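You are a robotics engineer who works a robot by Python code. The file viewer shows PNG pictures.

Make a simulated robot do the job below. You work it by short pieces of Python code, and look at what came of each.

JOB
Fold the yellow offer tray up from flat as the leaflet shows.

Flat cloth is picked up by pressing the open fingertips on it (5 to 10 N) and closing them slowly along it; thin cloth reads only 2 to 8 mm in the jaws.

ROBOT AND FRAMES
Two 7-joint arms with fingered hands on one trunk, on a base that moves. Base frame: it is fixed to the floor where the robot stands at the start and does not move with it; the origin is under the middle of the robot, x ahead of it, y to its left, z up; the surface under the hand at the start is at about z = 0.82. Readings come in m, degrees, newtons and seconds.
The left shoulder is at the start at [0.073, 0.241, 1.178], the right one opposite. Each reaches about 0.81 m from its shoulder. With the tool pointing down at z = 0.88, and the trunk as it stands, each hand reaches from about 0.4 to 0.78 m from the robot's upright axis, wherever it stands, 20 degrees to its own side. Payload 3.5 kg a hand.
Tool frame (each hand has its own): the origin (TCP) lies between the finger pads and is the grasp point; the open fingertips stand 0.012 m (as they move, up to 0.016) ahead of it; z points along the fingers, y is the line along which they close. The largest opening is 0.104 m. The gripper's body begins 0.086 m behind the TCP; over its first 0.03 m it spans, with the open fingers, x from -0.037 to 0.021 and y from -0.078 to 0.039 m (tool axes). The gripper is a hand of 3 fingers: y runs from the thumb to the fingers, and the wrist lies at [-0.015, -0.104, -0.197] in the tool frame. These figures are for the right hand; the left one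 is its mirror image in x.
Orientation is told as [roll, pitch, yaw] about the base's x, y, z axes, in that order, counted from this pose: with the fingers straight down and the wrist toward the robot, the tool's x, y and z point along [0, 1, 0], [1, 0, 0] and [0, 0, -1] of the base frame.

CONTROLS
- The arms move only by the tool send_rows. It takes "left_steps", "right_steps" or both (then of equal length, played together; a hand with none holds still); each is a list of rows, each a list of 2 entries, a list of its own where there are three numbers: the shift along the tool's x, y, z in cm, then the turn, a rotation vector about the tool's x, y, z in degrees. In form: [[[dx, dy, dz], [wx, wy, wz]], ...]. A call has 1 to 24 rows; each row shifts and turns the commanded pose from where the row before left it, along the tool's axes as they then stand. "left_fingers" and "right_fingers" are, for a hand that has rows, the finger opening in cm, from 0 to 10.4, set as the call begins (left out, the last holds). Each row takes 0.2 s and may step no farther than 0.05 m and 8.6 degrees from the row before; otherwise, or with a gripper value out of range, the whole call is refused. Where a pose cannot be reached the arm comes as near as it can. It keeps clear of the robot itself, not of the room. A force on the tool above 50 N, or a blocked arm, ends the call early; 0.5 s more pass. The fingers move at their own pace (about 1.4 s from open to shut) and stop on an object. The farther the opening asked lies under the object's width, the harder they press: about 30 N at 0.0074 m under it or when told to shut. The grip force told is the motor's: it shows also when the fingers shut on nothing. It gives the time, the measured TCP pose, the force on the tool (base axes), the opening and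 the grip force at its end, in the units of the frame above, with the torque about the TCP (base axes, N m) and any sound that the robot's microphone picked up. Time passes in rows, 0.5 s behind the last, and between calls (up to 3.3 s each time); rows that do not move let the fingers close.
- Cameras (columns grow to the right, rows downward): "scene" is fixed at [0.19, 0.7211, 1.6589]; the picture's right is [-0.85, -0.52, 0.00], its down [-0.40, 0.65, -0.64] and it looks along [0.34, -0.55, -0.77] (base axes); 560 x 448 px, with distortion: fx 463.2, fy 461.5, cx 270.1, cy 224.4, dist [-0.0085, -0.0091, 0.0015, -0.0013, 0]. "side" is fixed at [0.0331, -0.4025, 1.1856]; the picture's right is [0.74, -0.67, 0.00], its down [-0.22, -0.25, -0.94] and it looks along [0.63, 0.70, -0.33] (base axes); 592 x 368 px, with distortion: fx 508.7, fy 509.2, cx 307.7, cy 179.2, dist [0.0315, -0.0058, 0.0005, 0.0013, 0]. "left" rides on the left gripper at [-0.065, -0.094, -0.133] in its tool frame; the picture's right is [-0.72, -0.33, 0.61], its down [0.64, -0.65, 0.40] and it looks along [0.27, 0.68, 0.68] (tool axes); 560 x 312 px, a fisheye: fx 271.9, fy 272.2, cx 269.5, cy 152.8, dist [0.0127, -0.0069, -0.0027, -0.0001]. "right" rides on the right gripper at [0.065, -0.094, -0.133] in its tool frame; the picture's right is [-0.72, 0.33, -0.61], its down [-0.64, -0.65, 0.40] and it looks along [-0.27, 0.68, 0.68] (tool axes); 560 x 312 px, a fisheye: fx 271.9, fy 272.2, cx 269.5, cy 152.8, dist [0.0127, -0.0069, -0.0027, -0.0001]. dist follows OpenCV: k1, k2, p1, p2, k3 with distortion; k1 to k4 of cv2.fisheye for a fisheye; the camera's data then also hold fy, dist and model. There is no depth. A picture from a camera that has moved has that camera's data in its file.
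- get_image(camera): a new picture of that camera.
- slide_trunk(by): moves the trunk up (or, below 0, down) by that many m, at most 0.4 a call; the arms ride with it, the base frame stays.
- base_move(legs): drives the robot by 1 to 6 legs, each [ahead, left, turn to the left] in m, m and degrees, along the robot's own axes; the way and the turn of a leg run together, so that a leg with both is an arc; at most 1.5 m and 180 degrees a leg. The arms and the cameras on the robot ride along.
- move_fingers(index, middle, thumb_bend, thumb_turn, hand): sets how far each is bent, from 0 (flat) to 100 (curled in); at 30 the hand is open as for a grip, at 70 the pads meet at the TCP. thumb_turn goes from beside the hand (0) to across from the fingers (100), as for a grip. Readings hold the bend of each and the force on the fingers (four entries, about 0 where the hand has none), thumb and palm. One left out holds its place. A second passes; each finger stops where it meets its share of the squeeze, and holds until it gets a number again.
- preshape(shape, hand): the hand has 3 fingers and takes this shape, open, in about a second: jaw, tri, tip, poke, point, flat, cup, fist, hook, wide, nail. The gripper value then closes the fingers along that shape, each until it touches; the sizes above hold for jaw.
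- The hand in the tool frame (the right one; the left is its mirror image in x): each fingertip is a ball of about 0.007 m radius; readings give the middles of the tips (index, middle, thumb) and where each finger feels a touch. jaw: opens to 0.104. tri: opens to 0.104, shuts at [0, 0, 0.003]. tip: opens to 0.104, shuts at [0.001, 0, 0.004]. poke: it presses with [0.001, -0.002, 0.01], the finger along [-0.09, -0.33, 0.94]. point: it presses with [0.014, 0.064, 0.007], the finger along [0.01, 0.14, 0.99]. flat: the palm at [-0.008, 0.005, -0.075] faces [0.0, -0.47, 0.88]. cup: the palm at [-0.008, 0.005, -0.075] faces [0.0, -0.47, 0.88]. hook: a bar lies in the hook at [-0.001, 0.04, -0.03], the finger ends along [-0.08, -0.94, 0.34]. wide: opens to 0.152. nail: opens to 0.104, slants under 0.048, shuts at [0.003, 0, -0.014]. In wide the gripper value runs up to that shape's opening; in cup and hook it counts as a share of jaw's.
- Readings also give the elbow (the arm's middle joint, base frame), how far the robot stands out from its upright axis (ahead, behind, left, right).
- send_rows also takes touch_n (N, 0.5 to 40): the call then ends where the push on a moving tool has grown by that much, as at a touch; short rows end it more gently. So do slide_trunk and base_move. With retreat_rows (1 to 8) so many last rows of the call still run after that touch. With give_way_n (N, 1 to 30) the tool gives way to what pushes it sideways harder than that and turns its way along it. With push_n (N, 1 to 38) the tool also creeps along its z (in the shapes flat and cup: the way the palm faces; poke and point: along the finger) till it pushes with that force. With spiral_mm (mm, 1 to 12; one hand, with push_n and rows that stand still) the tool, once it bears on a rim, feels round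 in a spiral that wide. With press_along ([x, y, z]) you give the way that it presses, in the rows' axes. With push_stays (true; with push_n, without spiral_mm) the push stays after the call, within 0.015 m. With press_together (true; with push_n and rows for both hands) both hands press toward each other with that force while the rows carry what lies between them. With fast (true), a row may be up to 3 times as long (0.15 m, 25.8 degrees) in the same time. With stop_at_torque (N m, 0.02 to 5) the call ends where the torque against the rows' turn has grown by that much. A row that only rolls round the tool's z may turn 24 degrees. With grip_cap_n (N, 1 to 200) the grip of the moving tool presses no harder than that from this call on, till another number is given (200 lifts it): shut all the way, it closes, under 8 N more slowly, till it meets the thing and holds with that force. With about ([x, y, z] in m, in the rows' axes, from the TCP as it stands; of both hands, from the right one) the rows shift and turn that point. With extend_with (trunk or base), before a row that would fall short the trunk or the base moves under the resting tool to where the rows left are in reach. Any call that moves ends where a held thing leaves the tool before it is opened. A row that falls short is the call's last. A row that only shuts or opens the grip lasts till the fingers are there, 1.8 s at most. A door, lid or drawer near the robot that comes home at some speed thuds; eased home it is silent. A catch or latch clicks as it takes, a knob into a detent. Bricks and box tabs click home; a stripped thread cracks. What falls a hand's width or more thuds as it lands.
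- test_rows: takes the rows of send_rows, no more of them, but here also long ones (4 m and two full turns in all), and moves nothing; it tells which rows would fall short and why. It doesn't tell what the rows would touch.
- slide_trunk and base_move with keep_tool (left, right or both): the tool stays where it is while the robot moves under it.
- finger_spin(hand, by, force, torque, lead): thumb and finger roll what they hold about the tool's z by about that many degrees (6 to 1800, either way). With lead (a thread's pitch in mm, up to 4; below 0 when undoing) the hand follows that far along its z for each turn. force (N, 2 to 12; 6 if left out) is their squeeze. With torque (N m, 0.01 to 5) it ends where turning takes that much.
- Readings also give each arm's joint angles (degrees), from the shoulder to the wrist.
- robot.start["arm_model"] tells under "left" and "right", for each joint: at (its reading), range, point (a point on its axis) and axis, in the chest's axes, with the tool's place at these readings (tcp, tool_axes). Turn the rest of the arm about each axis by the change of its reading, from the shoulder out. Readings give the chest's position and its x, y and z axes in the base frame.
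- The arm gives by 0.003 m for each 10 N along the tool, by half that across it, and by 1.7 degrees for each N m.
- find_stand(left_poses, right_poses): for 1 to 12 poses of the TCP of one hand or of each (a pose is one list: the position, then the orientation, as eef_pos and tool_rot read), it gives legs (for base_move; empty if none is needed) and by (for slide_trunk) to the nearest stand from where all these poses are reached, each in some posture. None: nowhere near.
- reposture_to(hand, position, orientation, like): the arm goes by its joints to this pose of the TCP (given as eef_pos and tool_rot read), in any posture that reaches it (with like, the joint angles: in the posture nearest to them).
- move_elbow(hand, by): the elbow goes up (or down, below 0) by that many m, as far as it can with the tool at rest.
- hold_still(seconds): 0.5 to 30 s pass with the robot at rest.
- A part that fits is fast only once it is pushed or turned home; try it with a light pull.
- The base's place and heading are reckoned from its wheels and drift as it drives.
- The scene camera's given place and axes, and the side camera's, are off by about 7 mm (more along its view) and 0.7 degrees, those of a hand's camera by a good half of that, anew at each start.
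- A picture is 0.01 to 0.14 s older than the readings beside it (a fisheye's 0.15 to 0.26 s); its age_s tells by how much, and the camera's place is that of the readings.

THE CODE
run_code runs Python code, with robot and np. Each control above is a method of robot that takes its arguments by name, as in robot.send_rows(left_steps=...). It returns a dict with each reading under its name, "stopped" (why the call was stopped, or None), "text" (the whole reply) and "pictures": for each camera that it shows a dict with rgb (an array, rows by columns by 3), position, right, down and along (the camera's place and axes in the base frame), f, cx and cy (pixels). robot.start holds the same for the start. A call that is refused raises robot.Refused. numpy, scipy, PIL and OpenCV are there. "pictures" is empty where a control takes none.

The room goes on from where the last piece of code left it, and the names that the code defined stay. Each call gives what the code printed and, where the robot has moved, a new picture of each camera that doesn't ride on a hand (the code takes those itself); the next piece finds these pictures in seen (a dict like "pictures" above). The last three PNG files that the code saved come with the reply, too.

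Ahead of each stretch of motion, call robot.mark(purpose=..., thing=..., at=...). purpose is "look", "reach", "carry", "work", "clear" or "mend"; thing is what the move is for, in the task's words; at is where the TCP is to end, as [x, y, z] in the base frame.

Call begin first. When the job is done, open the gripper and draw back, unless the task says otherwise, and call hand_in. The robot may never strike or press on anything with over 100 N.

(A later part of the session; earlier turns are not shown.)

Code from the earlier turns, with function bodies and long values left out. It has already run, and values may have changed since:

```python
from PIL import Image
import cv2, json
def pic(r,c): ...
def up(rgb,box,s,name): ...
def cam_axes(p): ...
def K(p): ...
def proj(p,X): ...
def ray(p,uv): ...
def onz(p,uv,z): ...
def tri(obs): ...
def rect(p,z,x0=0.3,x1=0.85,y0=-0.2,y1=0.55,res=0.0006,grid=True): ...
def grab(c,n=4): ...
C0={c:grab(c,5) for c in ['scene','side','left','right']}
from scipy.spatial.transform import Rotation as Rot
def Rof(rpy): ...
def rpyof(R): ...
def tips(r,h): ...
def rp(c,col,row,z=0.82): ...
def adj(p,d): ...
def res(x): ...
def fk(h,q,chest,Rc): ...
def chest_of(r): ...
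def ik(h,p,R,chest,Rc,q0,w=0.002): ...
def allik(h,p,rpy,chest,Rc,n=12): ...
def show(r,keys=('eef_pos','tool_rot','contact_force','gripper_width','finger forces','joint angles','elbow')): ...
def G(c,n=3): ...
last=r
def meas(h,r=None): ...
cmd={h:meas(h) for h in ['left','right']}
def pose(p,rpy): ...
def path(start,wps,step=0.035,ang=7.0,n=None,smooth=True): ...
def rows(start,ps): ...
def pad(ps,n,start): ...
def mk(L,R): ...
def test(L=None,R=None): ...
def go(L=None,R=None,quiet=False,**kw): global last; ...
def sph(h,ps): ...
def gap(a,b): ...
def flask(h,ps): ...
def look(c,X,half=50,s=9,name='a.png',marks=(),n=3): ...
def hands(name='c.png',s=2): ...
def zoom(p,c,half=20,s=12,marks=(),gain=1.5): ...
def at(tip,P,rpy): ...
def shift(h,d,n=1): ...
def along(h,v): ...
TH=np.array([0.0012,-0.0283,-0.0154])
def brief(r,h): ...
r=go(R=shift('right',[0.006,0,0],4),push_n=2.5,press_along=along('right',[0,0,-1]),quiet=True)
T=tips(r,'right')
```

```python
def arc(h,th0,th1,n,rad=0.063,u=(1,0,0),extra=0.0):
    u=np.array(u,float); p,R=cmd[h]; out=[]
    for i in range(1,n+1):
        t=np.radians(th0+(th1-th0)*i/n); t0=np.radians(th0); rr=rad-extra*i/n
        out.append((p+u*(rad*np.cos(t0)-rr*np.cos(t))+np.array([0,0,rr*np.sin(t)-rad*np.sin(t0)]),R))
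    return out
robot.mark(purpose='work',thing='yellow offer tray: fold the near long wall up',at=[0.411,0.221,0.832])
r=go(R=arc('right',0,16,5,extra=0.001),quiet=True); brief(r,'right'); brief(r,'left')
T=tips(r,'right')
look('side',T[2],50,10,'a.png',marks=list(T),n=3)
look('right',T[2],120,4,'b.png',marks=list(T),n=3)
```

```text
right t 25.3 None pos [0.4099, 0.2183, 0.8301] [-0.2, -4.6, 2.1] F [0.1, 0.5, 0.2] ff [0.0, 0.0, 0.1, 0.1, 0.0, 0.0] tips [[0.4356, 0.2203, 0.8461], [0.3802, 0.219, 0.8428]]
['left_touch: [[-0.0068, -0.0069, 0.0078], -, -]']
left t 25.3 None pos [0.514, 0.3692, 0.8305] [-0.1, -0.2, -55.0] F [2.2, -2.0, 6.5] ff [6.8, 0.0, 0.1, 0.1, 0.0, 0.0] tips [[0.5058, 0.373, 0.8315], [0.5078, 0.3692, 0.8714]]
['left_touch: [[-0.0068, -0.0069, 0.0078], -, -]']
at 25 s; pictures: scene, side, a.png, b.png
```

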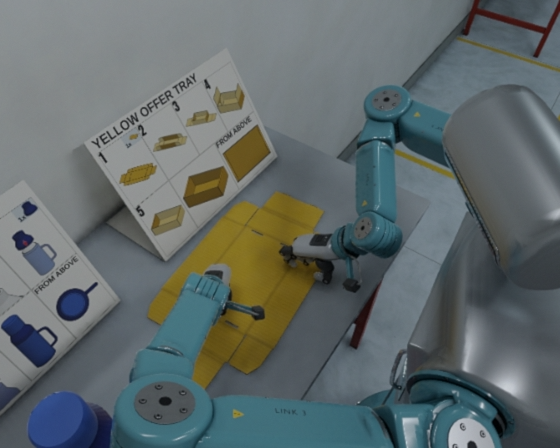

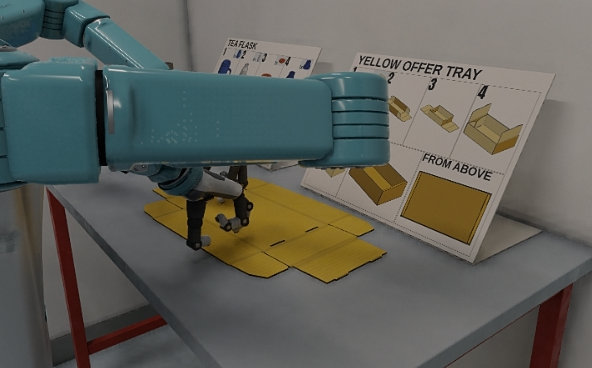

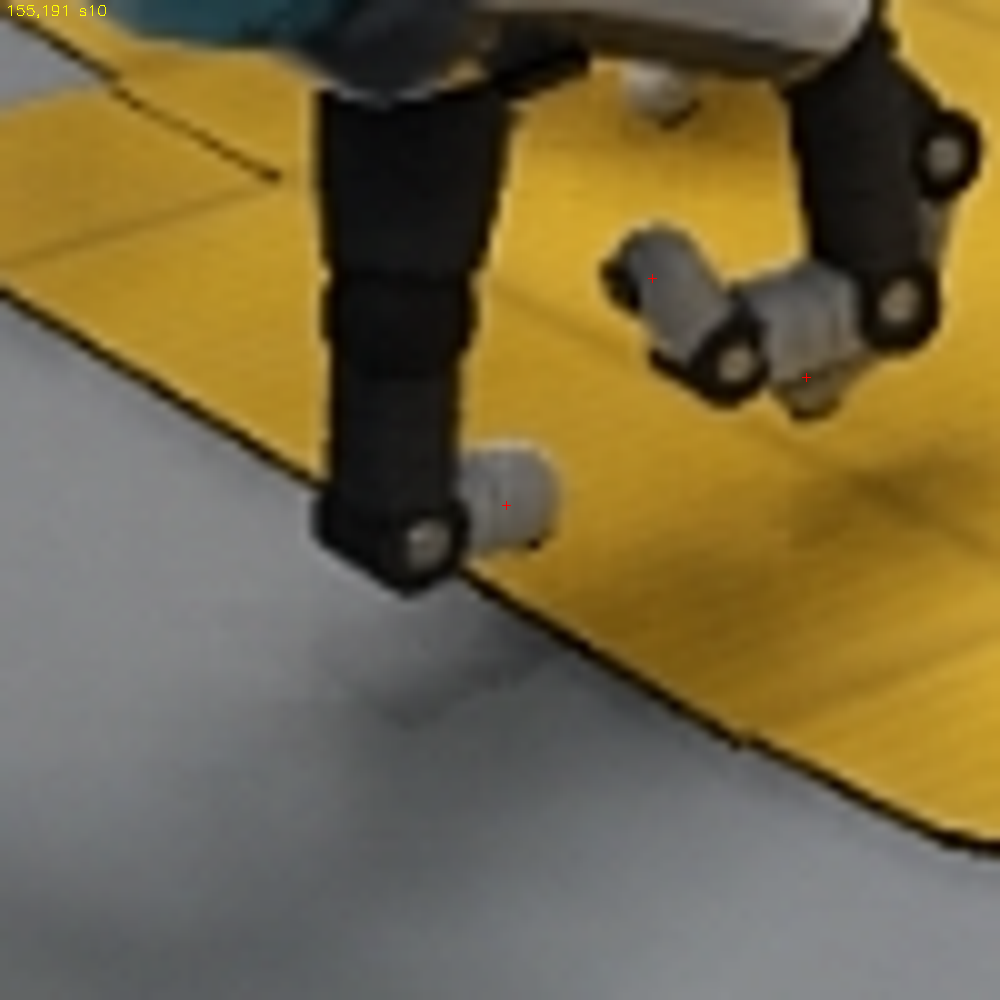

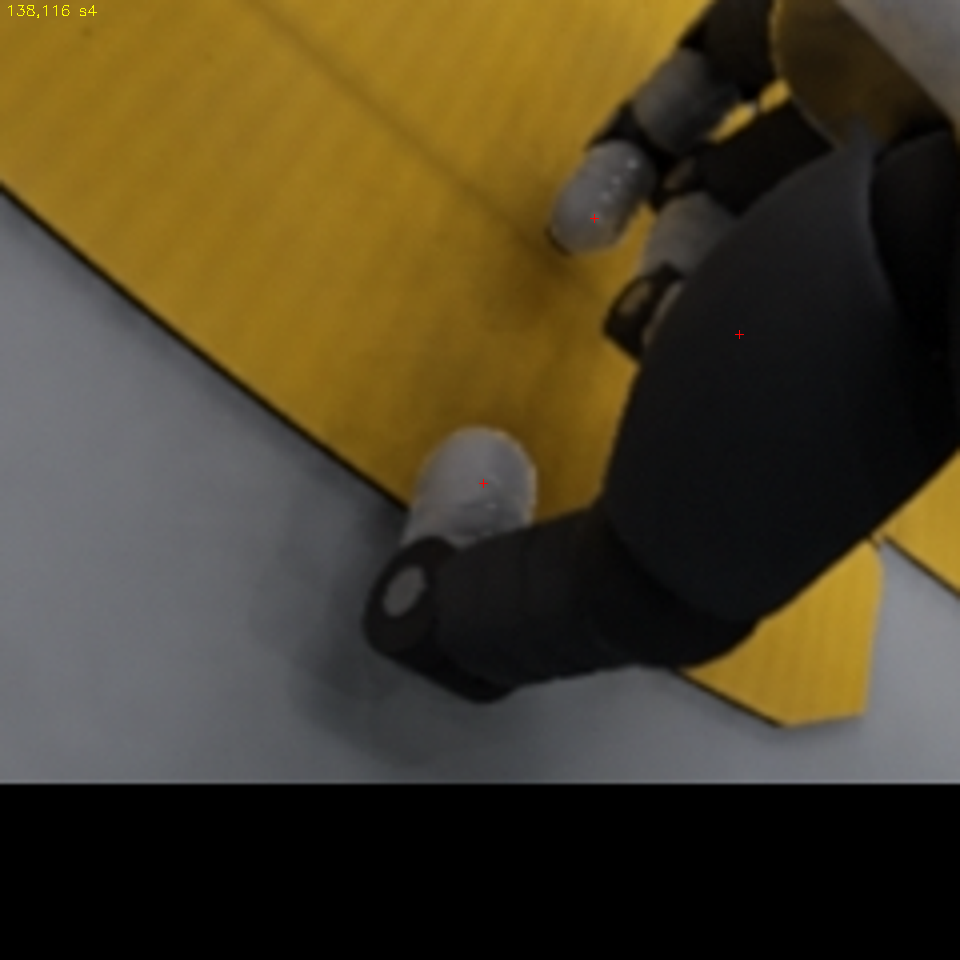

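```python
W2=0.071;L2=0.118;Hh=0.0633
def Rax(a,deg): return Rot.from_rotvec(np.array(a,float)*np.radians(deg)).as_matrix()
def model(B):
    # B: x,y,yaw,z, N,F (long walls), NR,NL,FR,FL (ears), R,L (end walls), Ri,Li (inner, 0..180)
    g=lambda k:B.get(k,0.); out={}
    out['floor']=np.array([[-W2,-L2,0],[W2,-L2,0],[W2,L2,0],[-W2,L2,0]])
    for k,sx in (('N',-1),('F',1)):
        Rw=Rax([0,-sx,0],g(k)); o=np.array([sx*W2,0,0]); l=0.1147
        out[k]=o+np.array([[0,-l,0],[sx*Hh,-l,0],[sx*Hh,l,0],[0,l,0]])@Rw.T
        for e,sy in (('R',-1),('L',1)):
            Re=Rax([sy,0,0],g(k+e))
            q=np.array([[sx*.004,0,0],[sx*.0618,0,0],[sx*.059,sy*.045,0],[sx*.046,sy*.068,0],[sx*.004,sy*.068,0]])@Re.T+[0,sy*l,0]
            out[k+e]=o+q@Rw.T
    for e,sy in (('R',-1),('L',1)):
        o=np.array([0,sy*L2,0]); R1=Rax([sy,0,0],g(e)); w=0.0725
        out[e]=o+np.array([[-w,0,0],[w,0,0],[w,sy*Hh,0],[-w,sy*Hh,0]])@R1.T
        o2=o+R1@[0,sy*Hh,0]; R2=Rax([sy,0,0],g(e)+g(e+'i')/2); o3=o2+R2@[0,sy*.008,0]; R3=Rax([sy,0,0],g(e)+g(e+'i'))
        out[e+'i']=o3+np.array([[-.0685,0,0],[.0685,0,0],[.066,sy*.060,0],[-.066,sy*.060,0]])@R3.T
        for sx in (-1,1): out['s%s%d'%(e,sx)]=np.array([[sx*.023,sy*.1095,0],[sx*.053,sy*.1095,0],[sx*.053,sy*.114,0],[sx*.023,sy*.114,0]])
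    Rz=Rax([0,0,1],g('yaw')); t=np.array([B['x'],B['y'],B.get('z',0.8224)])
    return {k:v@Rz.T+t for k,v in out.items()}
def over(p,B,box=None,s=3,gain=1.5,extra=(),draw=True):
    M=model(B)
    if box is None:
        uv=proj(p,np.vstack(list(M.values()))); hh,ww=p['rgb'].shape[:2]
        box=(max(0,int(uv[:,0].min())-15),max(0,int(uv[:,1].min())-15),min(ww,int(uv[:,0].max())+15),min(hh,int(uv[:,1].max())+15))
    im=Image.fromarray(np.clip(p['rgb'].astype(float)*gain,0,255).astype(np.uint8)).crop(box)
    if s is None or s<0: s=min(1300/im.width,1000/im.height)
    a=np.array(im.resize((int(im.width*s),int(im.height*s)),Image.BICUBIC))
    f=lambda X:((proj(p,X)-box[:2]+.5)*s)
    if draw:
      for k,v in M.items():
        for i in range(len(v)):
            seg=np.linspace(v[i],v[(i+1)%len(v)],max(3,int(np.linalg.norm(v[i]-v[(i+1)%len(v)])/0.004)))
            for u in f(seg):
                if np.all(np.abs(u)<1e4): cv2.circle(a,(int(u[0]),int(u[1])),1,(255,0,0) if k[0]!='s' else (0,0,255),-1)
    for X in extra: u=f(np.array(X)); cv2.drawMarker(a,(int(u[0]),int(u[1])),(0,255,0),cv2.MARKER_CROSS,9,1)
    cv2.putText(a,'%d,%d s%.3f'%(box[0],box[1],s),(5,15),0,0.5,(255,255,0),1)
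    return a
def views(B,cams=('scene','side'),n=3,draw=True):
    global V
    V={}
    for c,nm in zip(cams,'abc'):
        V[c]=G(c,n); Image.fromarray(over(V[c],B,s=-1,draw=draw,box=(0,0,560,312) if c in('left','right') else None)).save(nm+'.png')
B=dict(x=0.5145,y=0.284,yaw=0.)
views(B,('scene','side','left'))
```

```text
at 25 s; pictures: a.png, b.png, c.png
```

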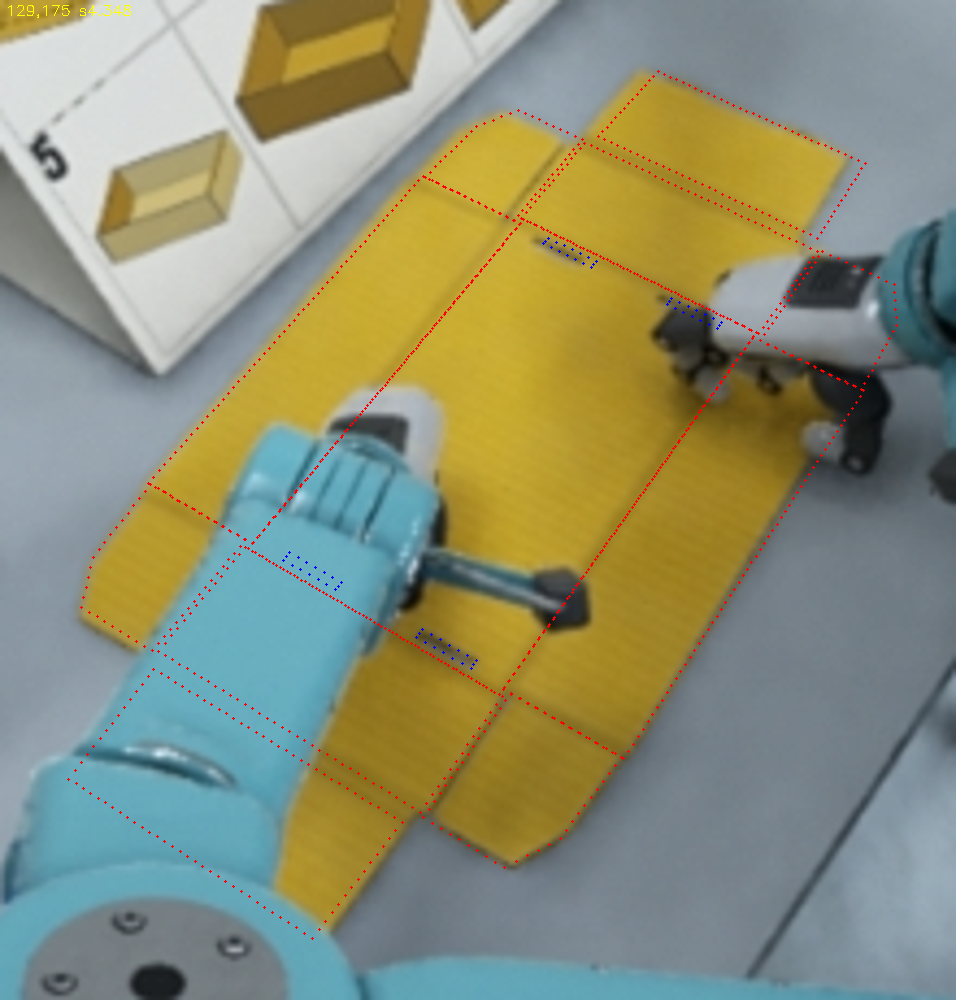

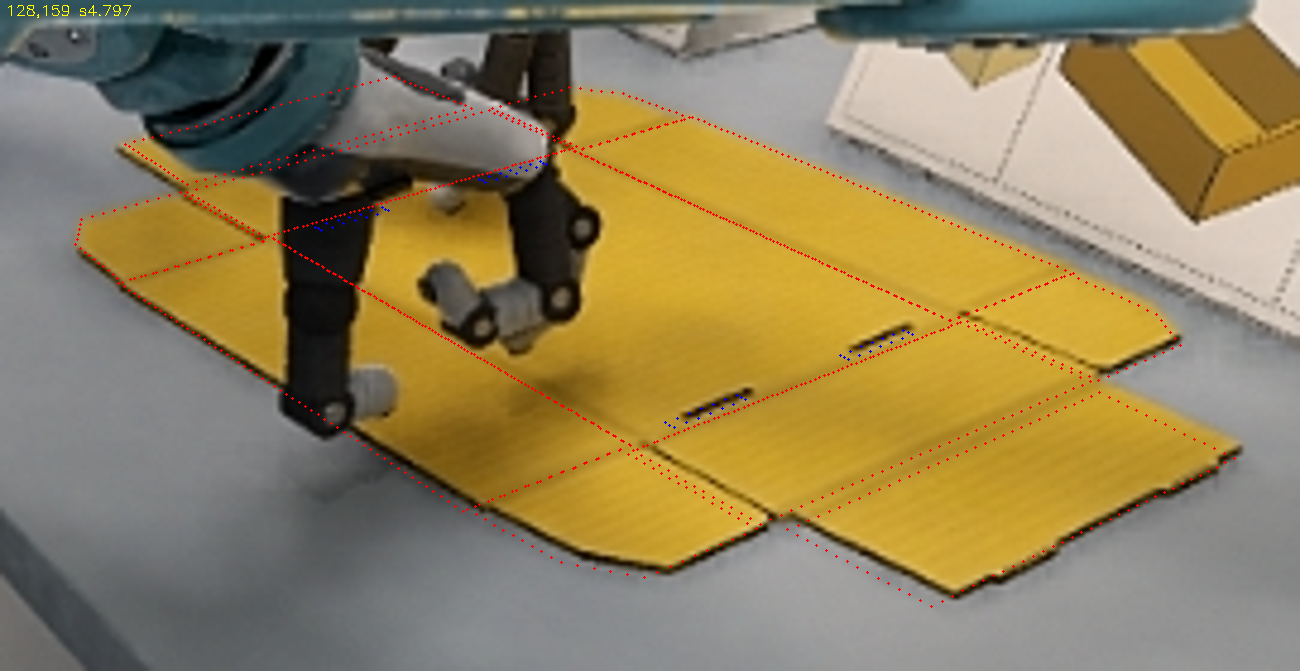

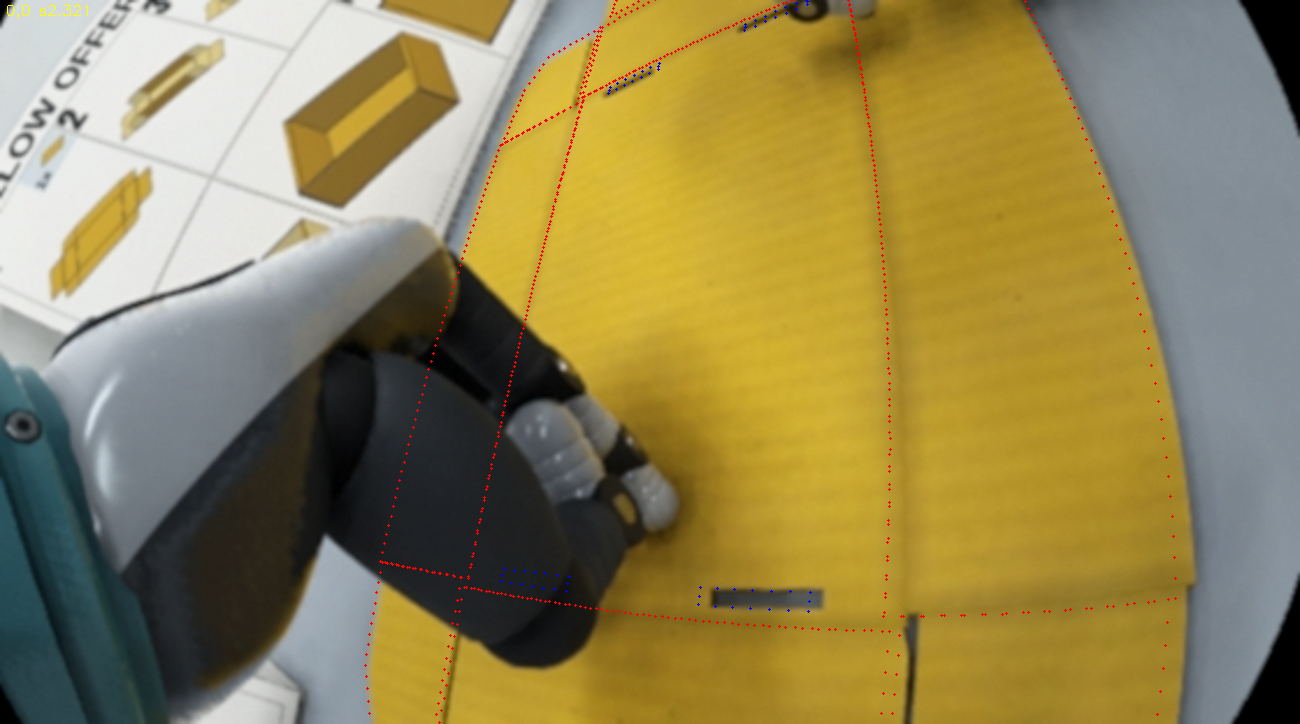

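```python
pr=G('right',12); pl=G('left',12); ps_=G('side',12)
TL=tips(last,'left');TR=tips(last,'right')
a=np.hstack([zoom(pr,proj(pr,TL[0]),22,14,marks=[proj(pr,TL[0])],gain=2.),zoom(pr,proj(pr,TR[0]),22,14,marks=[proj(pr,TR[0])],gain=2.)])
b=np.hstack([zoom(C0['right'],(222,285),28,11,gain=2.),zoom(C0['left'],(316,288),28,11,gain=2.)])
Image.fromarray(np.vstack([a,b])).save('a.png')
a=np.hstack([zoom(ps_,proj(ps_,TR[1]),11,28,marks=[proj(ps_,TR[1])],gain=2.2),zoom(ps_,proj(ps_,TR[2]),11,28,marks=[proj(ps_,TR[2])],gain=2.2)])
b=np.hstack([zoom(ps_,proj(ps_,TL[0]),11,28,marks=[proj(ps_,TL[0])],gain=2.2),zoom(pl,proj(pl,TL[0]),22,14,marks=[proj(pl,TL[0])],gain=1.6)])
Image.fromarray(np.vstack([a,b])).save('b.png')
print(last['text'])
```

```text
t: 25.3
left_eef_pos: [0.514, 0.3692, 0.8305]
left_tool_rot: [-0.1, -0.2, -55.0]
left_contact_force: [2.2, -2.0, 6.5]
left_still pressing with: 8
left_wrist_torque: [-0.01, 0.07, -0.03]
left_gripper_width: 0.0001
left_grasp_force: 0.1
left_shape: poke
left_bend: [74.0, 93.0, 100.0, 100.0]
left_finger forces: [6.8, 0.0, 0.1, 0.1, 0.0, 0.0]
left_fingertips: [[-0.0045, -0.0078, -0.001], [0.0082, -0.004, -0.0465], [-0.0052, -0.0034, -0.0409]]
left_touch: [[-0.0068, -0.0069, 0.0078], -, -]
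left_joint angles: [-58.5, 144.6, 49.7, 109.2, 79.1, -22.2, 25.0]
left_elbow: [0.345, 0.6742, 1.1711]
right_eef_pos: [0.4099, 0.2183, 0.8301]
right_tool_rot: [-0.2, -4.6, 2.1]
right_contact_force: [0.1, 0.5, 0.2]
right_wrist_torque: [-0.01, 0.04, -0.01]
right_gripper_width: 0.0404
right_grasp_force: 0.0
right_shape: nail
right_bend: [65.0, 93.0, 43.0, 100.0]
right_finger forces: [0.0, 0.0, 0.1, 0.1, 0.0, 0.0]
right_fingertips: [[0.001, 0.027, -0.0139], [-0.0093, -0.0046, -0.0473], [0.0017, -0.0285, -0.015]]
right_joint angles: [97.6, 22.6, -106.6, 136.1, 35.6, -98.4, 114.2]
right_elbow: [0.3859, -0.0568, 1.0735]
right joints allow a turn about the tool's z of: [60.0, -80.0]
trunk travel left (down, up): [-0.204, 0.55]
robot x, y, heading: [0.0021, 0.2703, 0.2]
stands out: [0.558, 0.24, 0.472, 0.401]
chest position: [0.0754, 0.2727, 1.1089]
chest axes: [[0.9762, 0.0074, -0.2169], [-0.0076, 1.0, 0.0001], [0.2169, 0.0015, 0.9762]]
at 25 s; pictures: a.png, b.png
```

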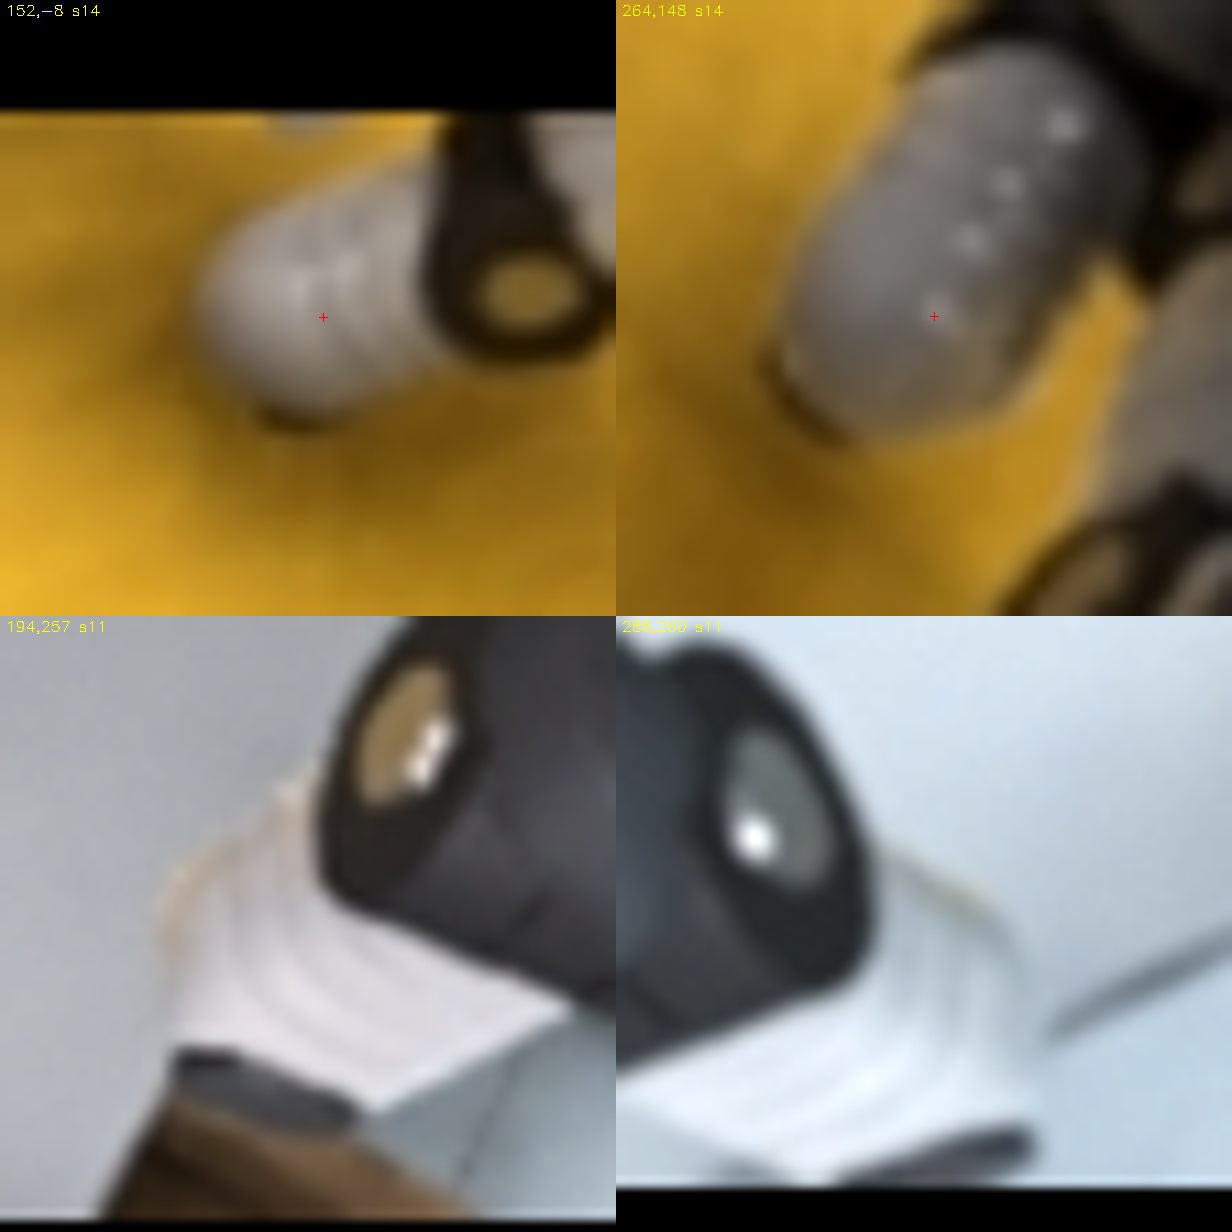

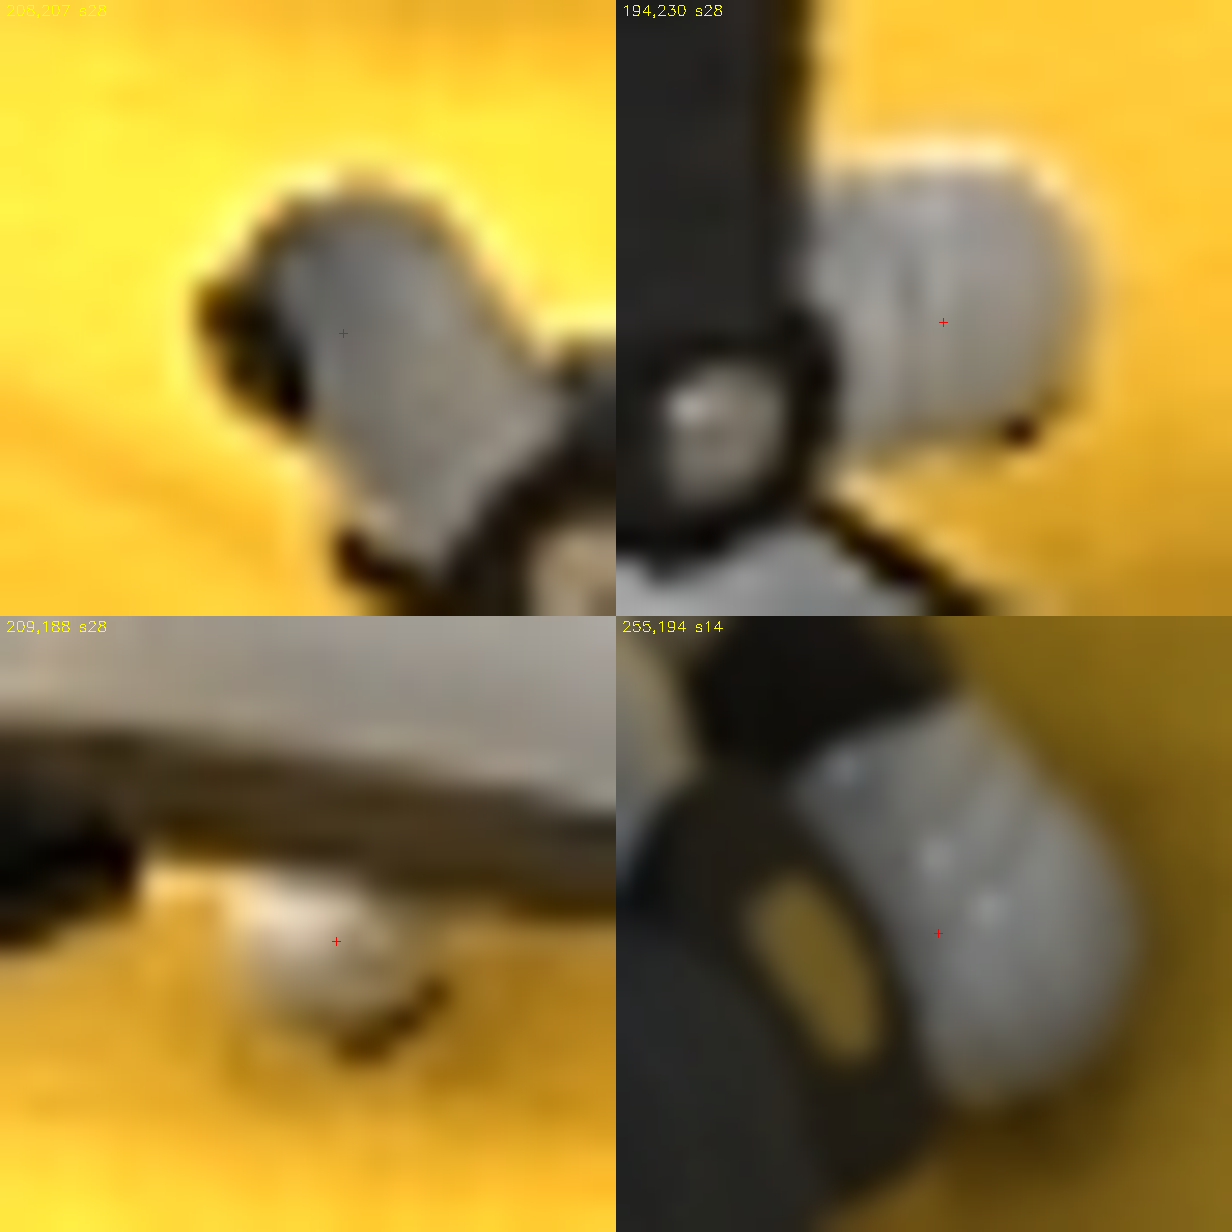

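```python
ch,Rc=chest_of(last)
cmd['left']=meas('left'); cmd['right']=meas('right')
for tgt in [pose([0.525,0.325,0.835],[0,0,-80]),pose([0.525,0.30,0.835],[0,0,-70]),pose([0.525,0.325,0.835],[0,0,-90])]:
    q,e1,e2=ik('left',tgt[0],tgt[1],ch,Rc,np.array(last['left_joint angles'])); print(np.round(q),e1,e2)
    print([gap(tgt,pose([x,0.235,z],[0,-3,2])) for x,z in [(0.41,0.815),(0.43,0.86),(0.47,0.87),(0.505,0.86)]])
    for o in allik('left',tgt[0],rpyof(tgt[1]),ch,Rc,8)[:3]: print('   ',o)
for p_,rpy in [([.48,.44,.85],[0,0,-20]),([.56,.44,.85],[0,0,-20]),([.515,.42,.84],[0,0,-90]),([.515,.45,.93],[0,0,-90]),([.47,.51,.82],[0,0,0]),([.515,.36,.90],[0,0,-90])]:
    q,e1,e2=ik('left',np.array(p_),Rof(rpy),ch,Rc,np.array(last['left_joint angles'])); print(p_,rpy,np.round(q),round(e1,4),round(e2,1))
```

```text
[-66. 147.  61.  98. 118. -31. -34.] 0.0183596707032408 1.808753434980356
[(np.float64(0.072), (8, 8)), (np.float64(0.058), (8, 8)), (np.float64(0.036), (0, 8)), (np.float64(0.029), (8, 8))]
    (array([ 66.,  24., -50.,  93.,  74., -78., -29.]), array([0.33, 0.62, 0.95]), 37)
    (array([  70.,   27.,  -56.,   93., -103.,   74.,  152.]), array([0.34, 0.63, 0.97]), 20)
    (array([  70.,   27.,  -56.,   93., -103.,   74.,  152.]), array([0.34, 0.63, 0.97]), 20)
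[-66. 147.  62. 103.  98. -28.  -5.] 0.028760044516899494 2.571356364021874
[(np.float64(0.069), (8, 8)), (np.float64(0.046), (0, 8)), (np.float64(0.016), (0, 8)), (np.float64(0.01), (0, 8))]
    (array([ 83.,  30., -77.,  96.,  78., -58.,  -8.]), array([0.35, 0.64, 1.02]), 48)
    (array([ 54.,  10., -33.,  96.,  52., -90., -23.]), array([0.31, 0.55, 0.9 ]), 25)
    (array([  55.,   11.,  -34.,   96., -128.,   89.,  157.]), array([0.31, 0.56, 0.9 ]), 15)
[-66. 147.  61.  96. 129. -36. -51.] 0.02622359971954481 2.77527044545448
[(np.float64(0.066), (8, 8)), (np.float64(0.053), (8, 8)), (np.float64(0.034), (0, 8)), (np.float64(0.03), (0, 0))]
    (array([ 81.,  29., -72.,  87.,  94., -67., -40.]), array([0.35, 0.64, 1.01]), 48)
    (array([ 74.,  26., -61.,  87.,  87., -74., -40.]), array([0.35, 0.63, 0.98]), 41)
    (array([ 72.,  25., -57.,  87.,  84., -76., -40.]), array([0.34, 0.62, 0.97]), 39)
[0.48, 0.44, 0.85] [0, 0, -20] [-61. 129.  58. 129.  47. -53.  75.] 0.0 0.0
[0.56, 0.44, 0.85] [0, 0, -20] [-60. 138.  56. 110.  58. -42.  65.] 0.0 0.0
[0.515, 0.42, 0.84] [0, 0, -90] [-66. 139.  60.  93. 134. -45. -64.] 0.0 0.0
[0.515, 0.45, 0.93] [0, 0, -90] [-66. 131.  78.  94. 127. -62. -55.] 0.0 0.0
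[0.47, 0.51, 0.82] [0, 0, 0] [-66. 120.  56. 133.  38. -63.  90.] 0.0 0.0
[0.515, 0.36, 0.9] [0, 0, -90] [-66. 144.  72.  93. 126. -50. -48.] 0.0 0.0
at 25 s; pictures: none, as the robot has not moved
```

```python
def sweep(h,qa,qb,n=21,pr=True):
    out=[]
    for t in np.linspace(0,1,n):
        q=qa+(qb-qa)*t; p,R,pts=fk(h,q,ch,Rc)
        A,ra=sph(h,(p,R)); fa=np.linspace(pts[3],pts[5],6); A=np.vstack([A,fa]); ra=np.r_[ra,[0.06]*6]
        dz=np.maximum(0,A[:,2]-1.07); d=np.maximum(0,np.hypot(A[:,0]-0.51,A[:,1]-0.705)-0.055)
        fl=(np.hypot(d,dz)-ra).min()
        out.append((fl,(A[:,2]-ra).min()))
        if pr: print(np.round(p,3),np.round(rpyof(R)),np.round(pts[3],2),round(fl,3),gap((p,R),cmd['right'])[0])
    return np.min(out,0)
q0=np.array(last['left_joint angles'])
qa,e1,e2=ik('left',np.array([0.50,0.38,0.93]),Rof([0,0,-55]),ch,Rc,q0); print(np.round(qa),e1,e2)
for like in [[81,29,-72,87,94,-67,-40],[110,35,-115,95,80,-30,0],[60,20,-45,95,70,-80,-30]]:
    qb,e1,e2=ik('left',np.array([0.52,0.34,0.93]),Rof([0,0,-80]),ch,Rc,np.array(like,float)); print(np.round(qb),e1,e2)
    print(sweep('left',qa,qb,11))
```

```text
[-48. 138.  58. 115.  97. -35.  14.] 4.245619941687963e-06 0.001077475232961171
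[ 90.  34. -68.  96.  94. -71. -22.] 2.6431862865889835e-06 0.0004868373890412137
[0.5  0.38 0.93] [  0.  -0. -55.] [0.31 0.7  1.21] 0.096 0.138
[0.538 0.502 0.96 ] [  7.   1. -42.] [0.25 0.74 1.23] 0.071 0.232
[0.539 0.607 0.979] [  9.  -1. -31.] [0.19 0.78 1.22] 0.011 0.301
[0.521 0.679 0.976] [  7.  -2. -22.] [0.15 0.8  1.19] -0.022 0.349
[0.504 0.709 0.951] [  1.  -4. -18.] [0.12 0.81 1.14] -0.033 0.371
[0.5   0.696 0.918] [ -6.  -5. -19.] [0.12 0.81 1.08] -0.033 0.369
[0.51  0.645 0.892] [-12.  -6. -24.] [0.15 0.8  1.04] -0.038 0.346
[0.525 0.57  0.883] [-15.  -8. -35.] [0.19 0.78 1.01] -0.06 0.307
[0.534 0.484 0.892] [-14.  -9. -48.] [0.25 0.75 1.  ] -0.033 0.253
[0.532 0.403 0.911] [ -8.  -7. -64.] [0.31 0.71 1.02] 0.011 0.175
[0.52 0.34 0.93] [ -0.  -0. -80.] [0.35 0.66 1.06] 0.036 0.109
[-0.06        0.87783311]
[111.  36. -97.  96. 112. -53. -26.] 5.191291126907276e-06 0.0015652557422150314
[0.5  0.38 0.93] [  0.  -0. -55.] [0.31 0.7  1.21] 0.096 0.138
[0.537 0.506 0.96 ] [  7.   0. -41.] [0.25 0.74 1.23] 0.068 0.236
[0.537 0.61  0.98 ] [  7.  -2. -29.] [0.19 0.78 1.22] 0.006 0.306
[0.52  0.676 0.975] [  3.  -5. -21.] [0.14 0.8  1.19] -0.022 0.353
[0.508 0.694 0.949] [ -5.  -8. -17.] [0.12 0.81 1.14] -0.033 0.37
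[0.511 0.666 0.92 ] [-13. -10. -18.] [0.12 0.81 1.09] -0.033 0.361
[0.524 0.601 0.902] [-19. -13. -25.] [0.16 0.8  1.05] -0.042 0.329
[0.536 0.517 0.902] [-21. -15. -37.] [0.21 0.78 1.03] -0.06 0.286
[0.536 0.433 0.913] [-17. -15. -52.] [0.27 0.75 1.04] -0.018 0.209
[0.526 0.37  0.923] [ -9. -11. -67.] [0.32 0.71 1.08] 0.019 0.149
[0.52 0.34 0.93] [  0.   0. -80.] [0.35 0.67 1.14] 0.056 0.109
[-0.06       0.8960467]
[ 72.  22. -40.  96.  77. -92. -23.] 1.4797982843520507e-06 0.00021321541612287875
[0.5  0.38 0.93] [  0.  -0. -55.] [0.31 0.7  1.21] 0.096 0.138
[0.538 0.504 0.96 ] [  8.   1. -43.] [0.25 0.74 1.22] 0.072 0.233
[0.539 0.613 0.979] [ 11.   0. -31.] [0.19 0.78 1.21] 0.008 0.303
[0.518 0.691 0.974] [ 10.  -0. -23.] [0.15 0.8  1.17] -0.022 0.352
[0.496 0.728 0.946] [  5.  -0. -18.] [0.12 0.81 1.12] -0.033 0.377
[0.486 0.723 0.907] [ -1.  -0. -18.] [0.12 0.81 1.06] -0.033 0.377
[0.492 0.678 0.873] [ -8.  -1. -23.] [0.14 0.79 1.  ] -0.036 0.357
[0.509 0.605 0.858] [-12.  -2. -33.] [0.18 0.76 0.96] -0.051 0.319
[0.525 0.516 0.865] [-12.  -4. -47.] [0.24 0.72 0.94] -0.046 0.271
[0.53  0.424 0.893] [ -8.  -4. -63.] [0.3  0.67 0.95] 0.02 0.186
[0.52 0.34 0.93] [  0.  -0. -80.] [0.35 0.61 0.98] 0.063 0.109
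[-0.0512045  0.8523071]
at 25 s; pictures: none, as the robot has not moved
```

```python
robot.mark(purpose='mend',thing='yellow offer tray: firmer hold on the floor',at=[0.512,0.372,0.833])
Lp=path(cmd['left'],[pose([0.512,0.372,0.85],[0,0,-55])],n=3)
Rp=path(cmd['right'],[at(TH,[0.371,0.275,0.8345],[0,-4.5,1.5])],n=3)
print(gap(Lp[-1],Rp[-1]),gap(pose([0.512,0.372,0.833],[0,0,-55]),(Rp[-1][0]+[0.03,0,0.045],Rp[-1][1])))
r=go(Lp,Rp)
r=robot.preshape(shape='jaw',hand='left'); last=r
r=go(L=shift('left',[0,0,-0.008],2)+[(cmd['left'][0]+[0,0,-0.008],cmd['left'][1])]*3,left_fingers=4.0)
print(r['left_fingertips'],tips(r,'left'))
```

```text
(np.float64(0.091), (5, 5)) (np.float64(0.065), (0, 8))
left err mm [-1.4  3.3 -4.8] deg [-0.   0.2  0. ]
right err mm [-0.3  1.7  0.2] deg [ 0.2  0.1 -0.1]
t 26.4 stopped None
  left {'eef_pos': [0.5106, 0.3753, 0.8452], 'tool_rot': [-0.2, 0.1, -55.0], 'contact_force': [-0.3, 0.0, 0.2], 'gripper_width': 0.0001, 'finger forces': [0.0, 0.0, 0.0, 0.0, 0.1, 0.0], 'joint angles': [-56.1, 143.5, 49.5, 110.6, 82.9, -23.3, 22.3], 'elbow': [0.3382, 0.6763, 1.184]}
  right {'eef_pos': [0.4001, 0.2763, 0.8216], 'tool_rot': [0.2, -4.4, 1.4], 'contact_force': [-0.4, -0.1, 0.2], 'gripper_width': 0.0404, 'finger forces': [0.0, 0.0, 0.1, 0.0, 0.1, 0.1], 'joint angles': [93.9, 10.5, -104.7, 127.8, 36.7, -102.3, 117.0], 'elbow': [0.3941, 0.0057, 1.0529]}
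   > left joints allow a turn about the tool's z of: [0.0, 0.0]
   > right joints allow a turn about the tool's z of: [60.0, -90.0]
left err mm [-1.2  2.  -2.3] deg [-0.   0.2  0. ]
t 29.0 stopped None
  left {'eef_pos': [0.5108, 0.374, 0.8397], 'tool_rot': [-0.2, 0.1, -55.0], 'contact_force': [0.3, 0.7, -0.7], 'gripper_width': 0.0374, 'finger forces': [0.1, 0.0, 0.1, 0.0, 0.0, 0.1], 'joint angles': [-57.0, 143.9, 49.2, 110.2, 81.2, -22.7, 23.5], 'elbow': [0.3375, 0.672, 1.178]}
  right {'eef_pos': [0.4, 0.2762, 0.8214], 'tool_rot': [0.3, -4.3, 1.5], 'contact_force': [0.2, -0.4, -0.3], 'gripper_width': 0.0404, 'finger forces': [0.0, 0.0, 0.0, 0.0, 0.0, 0.1], 'joint angles': [93.9, 10.6, -104.8, 127.8, 36.6, -102.2, 116.9], 'elbow': [0.3976, 0.0088, 1.0558]}
   > left joints allow a turn about the tool's z of: [0.0, 0.0]
[[-0.0052, 0.0247, 0.004], [0.0113, 0.0269, 0.0038], [-0.0004, -0.0258, 0.0027]] [[0.52069233 0.35078208 0.83567507]
 [0.53547084 0.3584441  0.83581364]
 [0.49566367 0.39490311 0.83704645]]
at 29 s; pictures: scene, side
```

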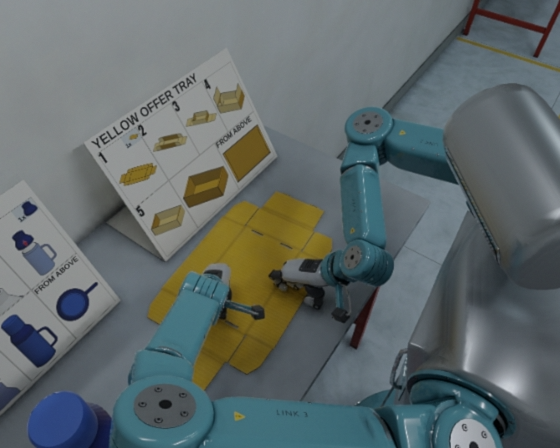

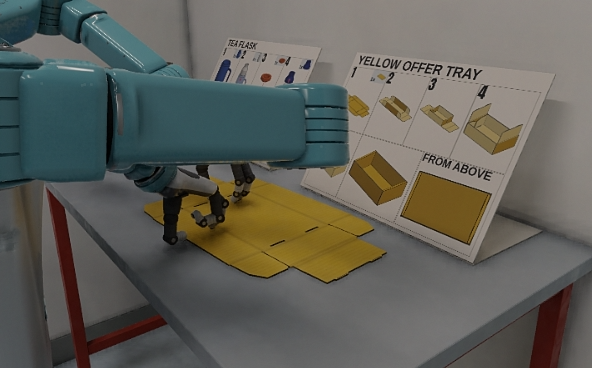

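```python
robot.mark(purpose='work',thing='yellow offer tray: hold the floor down',at=[0.511,0.374,0.832])
cmd['left']=meas('left')
r=go(L=pad(shift('left',[0,0,-0.004],1),5,None),push_n=16,push_stays=True,press_along=along('left',[0,0,-1]),quiet=True); brief(r,'left')
robot.mark(purpose='work',thing='yellow offer tray: nail at the near wall edge',at=[0.408,0.276,0.815])
cmd['right']=meas('right')
r=go(R=pad(shift('right',[0,0,-0.005],2),5,None),push_n=2.5,press_along=along('right',[0,0,-1]),quiet=True); brief(r,'right')
r=go(R=pad(shift('right',[0.003,0,0],2),7,None),push_n=6,press_along=along('right',[1,0,0]),quiet=True); brief(r,'right'); brief(r,'left')
T=tips(r,'right')
look('side',T[2],30,16,'a.png',marks=list(T),n=3)
look('right',T[2],60,8,'b.png',marks=list(T),n=3)
```

```text
left t 30.6 None pos [0.5102, 0.3734, 0.8348] [0.1, -0.2, -55.1] F [-0.7, 1.8, 15.5] ff [6.4, 3.0, 0.1, 0.1, 5.1, 0.1] tips [[0.5197, 0.3489, 0.8305], [0.4937, 0.3972, 0.832]]
['left_touch: [[-0.0105, 0.0285, 0.0119], [0.0083, 0.0242, 0.0121], [-0.0025, -0.032, 0.0123]]']
right t 32.1 None pos [0.399, 0.2761, 0.8141] [0.1, -4.3, 1.5] F [-0.9, -0.3, 2.7] ff [0.5, 0.1, 0.1, 0.0, 1.2, 0.1] tips [[0.4248, 0.2778, 0.83], [0.3694, 0.277, 0.8269]]
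['left_touch: [[-0.0097, 0.0276, 0.0121], [0.0068, 0.0258, 0.0116], [-0.0039, -0.0315, 0.0123]]', 'right_touch: [[0.0051, 0.0229, -0.0057], -, [-0.0035, -0.0303, -0.0085]]']
right t 34.1 None pos [0.4062, 0.2769, 0.8141] [0.2, -4.2, 1.6] F [-6.4, -2.2, 1.3] ff [0.4, 0.0, 0.0, 0.0, 7.3, 0.0] tips [[0.4321, 0.2786, 0.8299], [0.3763, 0.2773, 0.8268]]
['left_touch: [[-0.0094, 0.0289, 0.0119], [0.0072, 0.0264, 0.0125], [-0.0033, -0.0317, 0.0115]]', 'right_touch: [[0.0043, 0.0242, -0.0062], -, [-0.0022, -0.025, -0.0069]]']
left t 34.1 None pos [0.51, 0.3733, 0.8349] [0.0, 0.0, -55.0] F [1.1, 3.0, 16.6] ff [4.3, 1.2, 0.0, 0.0, 10.4, 0.1] tips [[0.5211, 0.3464, 0.8312], [0.4943, 0.3956, 0.8322]]
['left_touch: [[-0.0094, 0.0289, 0.0119], [0.0072, 0.0264, 0.0125], [-0.0033, -0.0317, 0.0115]]', 'right_touch: [[0.0043, 0.0242, -0.0062], -, [-0.0022, -0.025, -0.0069]]']
at 34 s; pictures: scene, side, a.png, b.png
```

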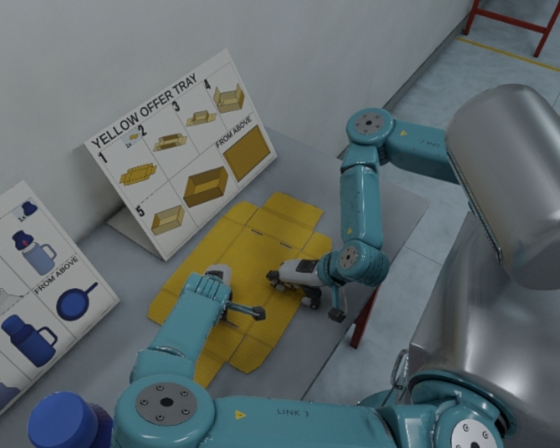

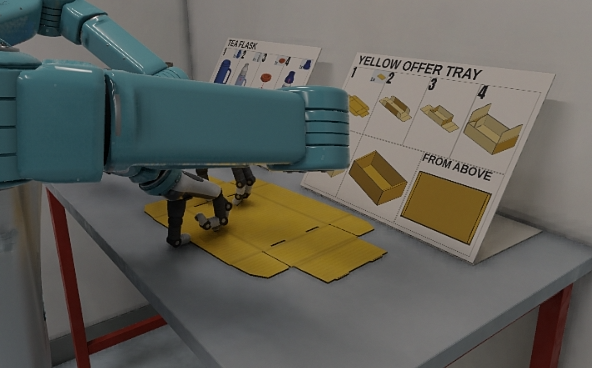

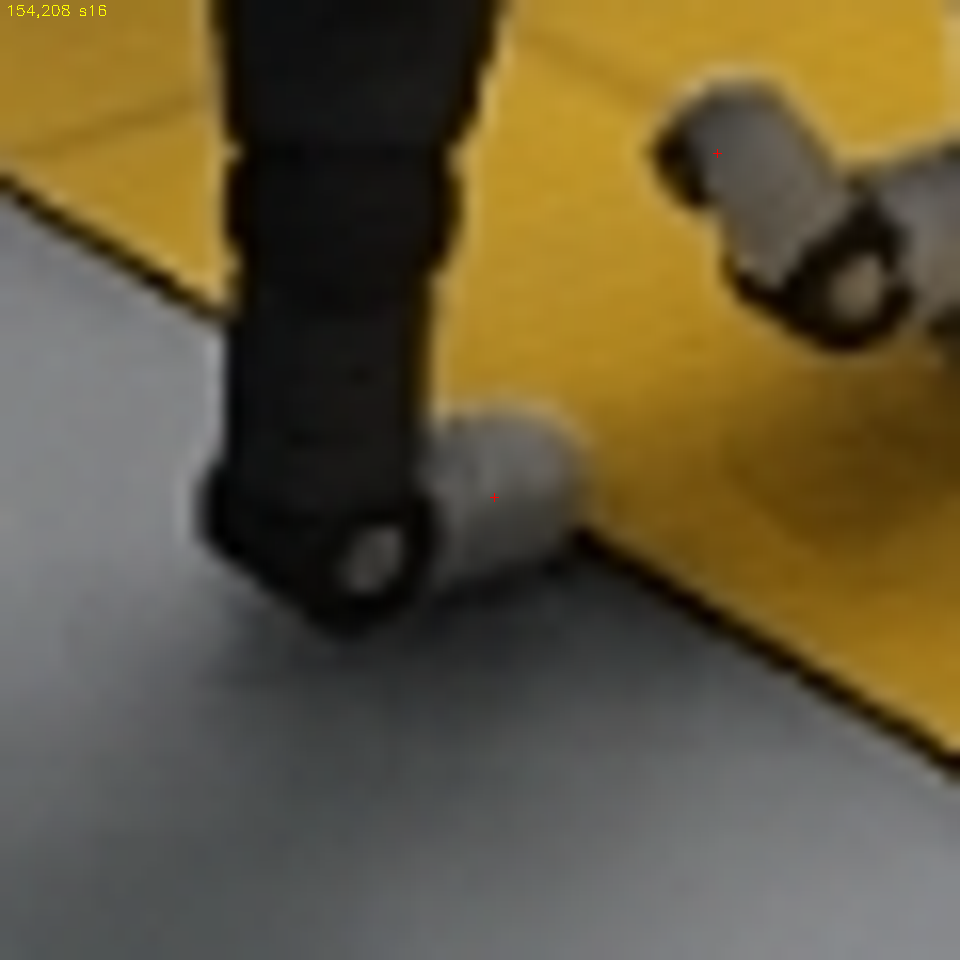

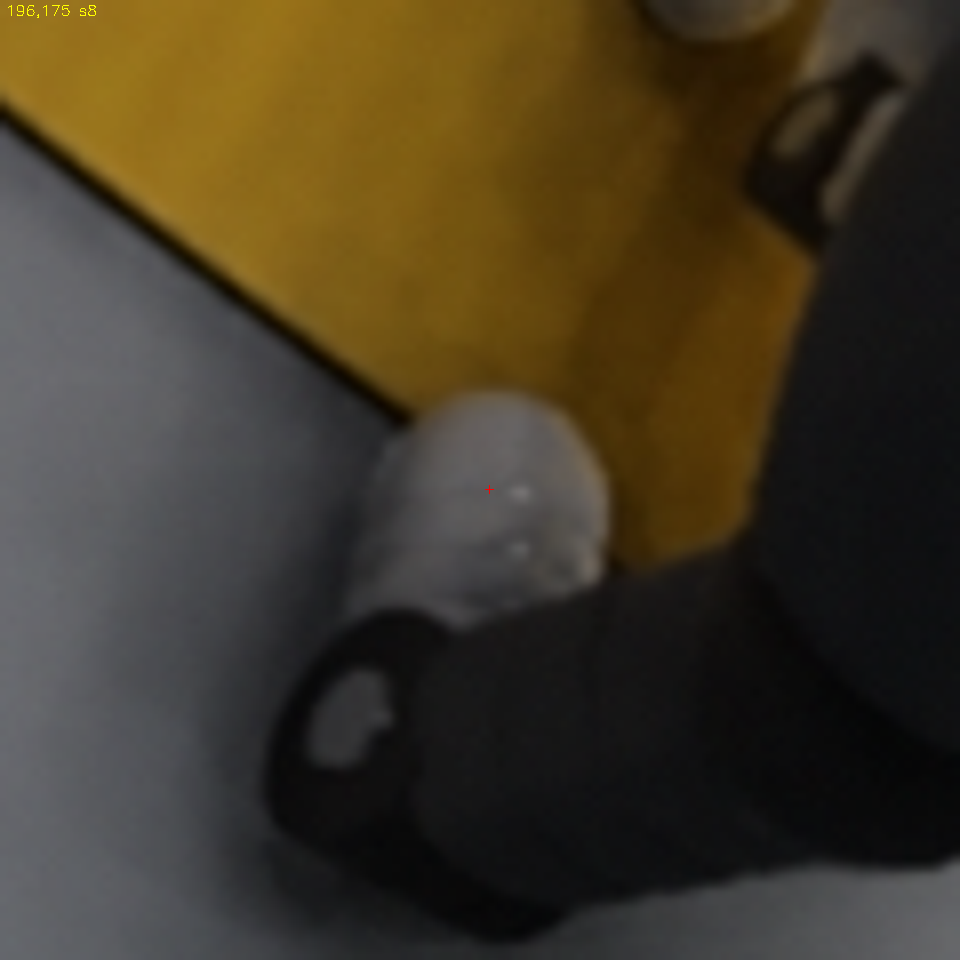

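```python
robot.mark(purpose='work',thing='yellow offer tray: fold the near long wall up',at=[0.408,0.277,0.828])
r=go(R=arc('right',0,13,4),push_n=6,press_along=along('right',[1,0,-0.05]),quiet=True); brief(r,'right'); brief(r,'left')
T=tips(r,'right')
look('side',T[2],50,10,'a.png',marks=list(T),n=3)
look('right',T[2],120,4,'b.png',marks=list(T),n=3)
```

```text
right t 35.3 None pos [0.4098, 0.2769, 0.8282] [0.1, -4.5, 1.5] F [-0.5, -0.7, 0.3] ff [0.0, 0.1, 0.0, 0.0, 0.1, 0.0] tips [[0.4356, 0.2786, 0.8442], [0.3806, 0.2779, 0.8415]]
['left_touch: [[-0.0105, 0.0286, 0.0123], -, [-0.0029, -0.0308, 0.0116]]']
left t 35.3 None pos [0.5116, 0.3728, 0.8342] [0.0, -0.4, -55.1] F [-0.1, 1.6, 15.7] ff [11.7, 0.0, 0.1, 0.1, 3.7, 0.0] tips [[0.5223, 0.3473, 0.8313], [0.4956, 0.3954, 0.83]]
['left_touch: [[-0.0105, 0.0286, 0.0123], -, [-0.0029, -0.0308, 0.0116]]']
at 35 s; pictures: scene, side, a.png, b.png
```

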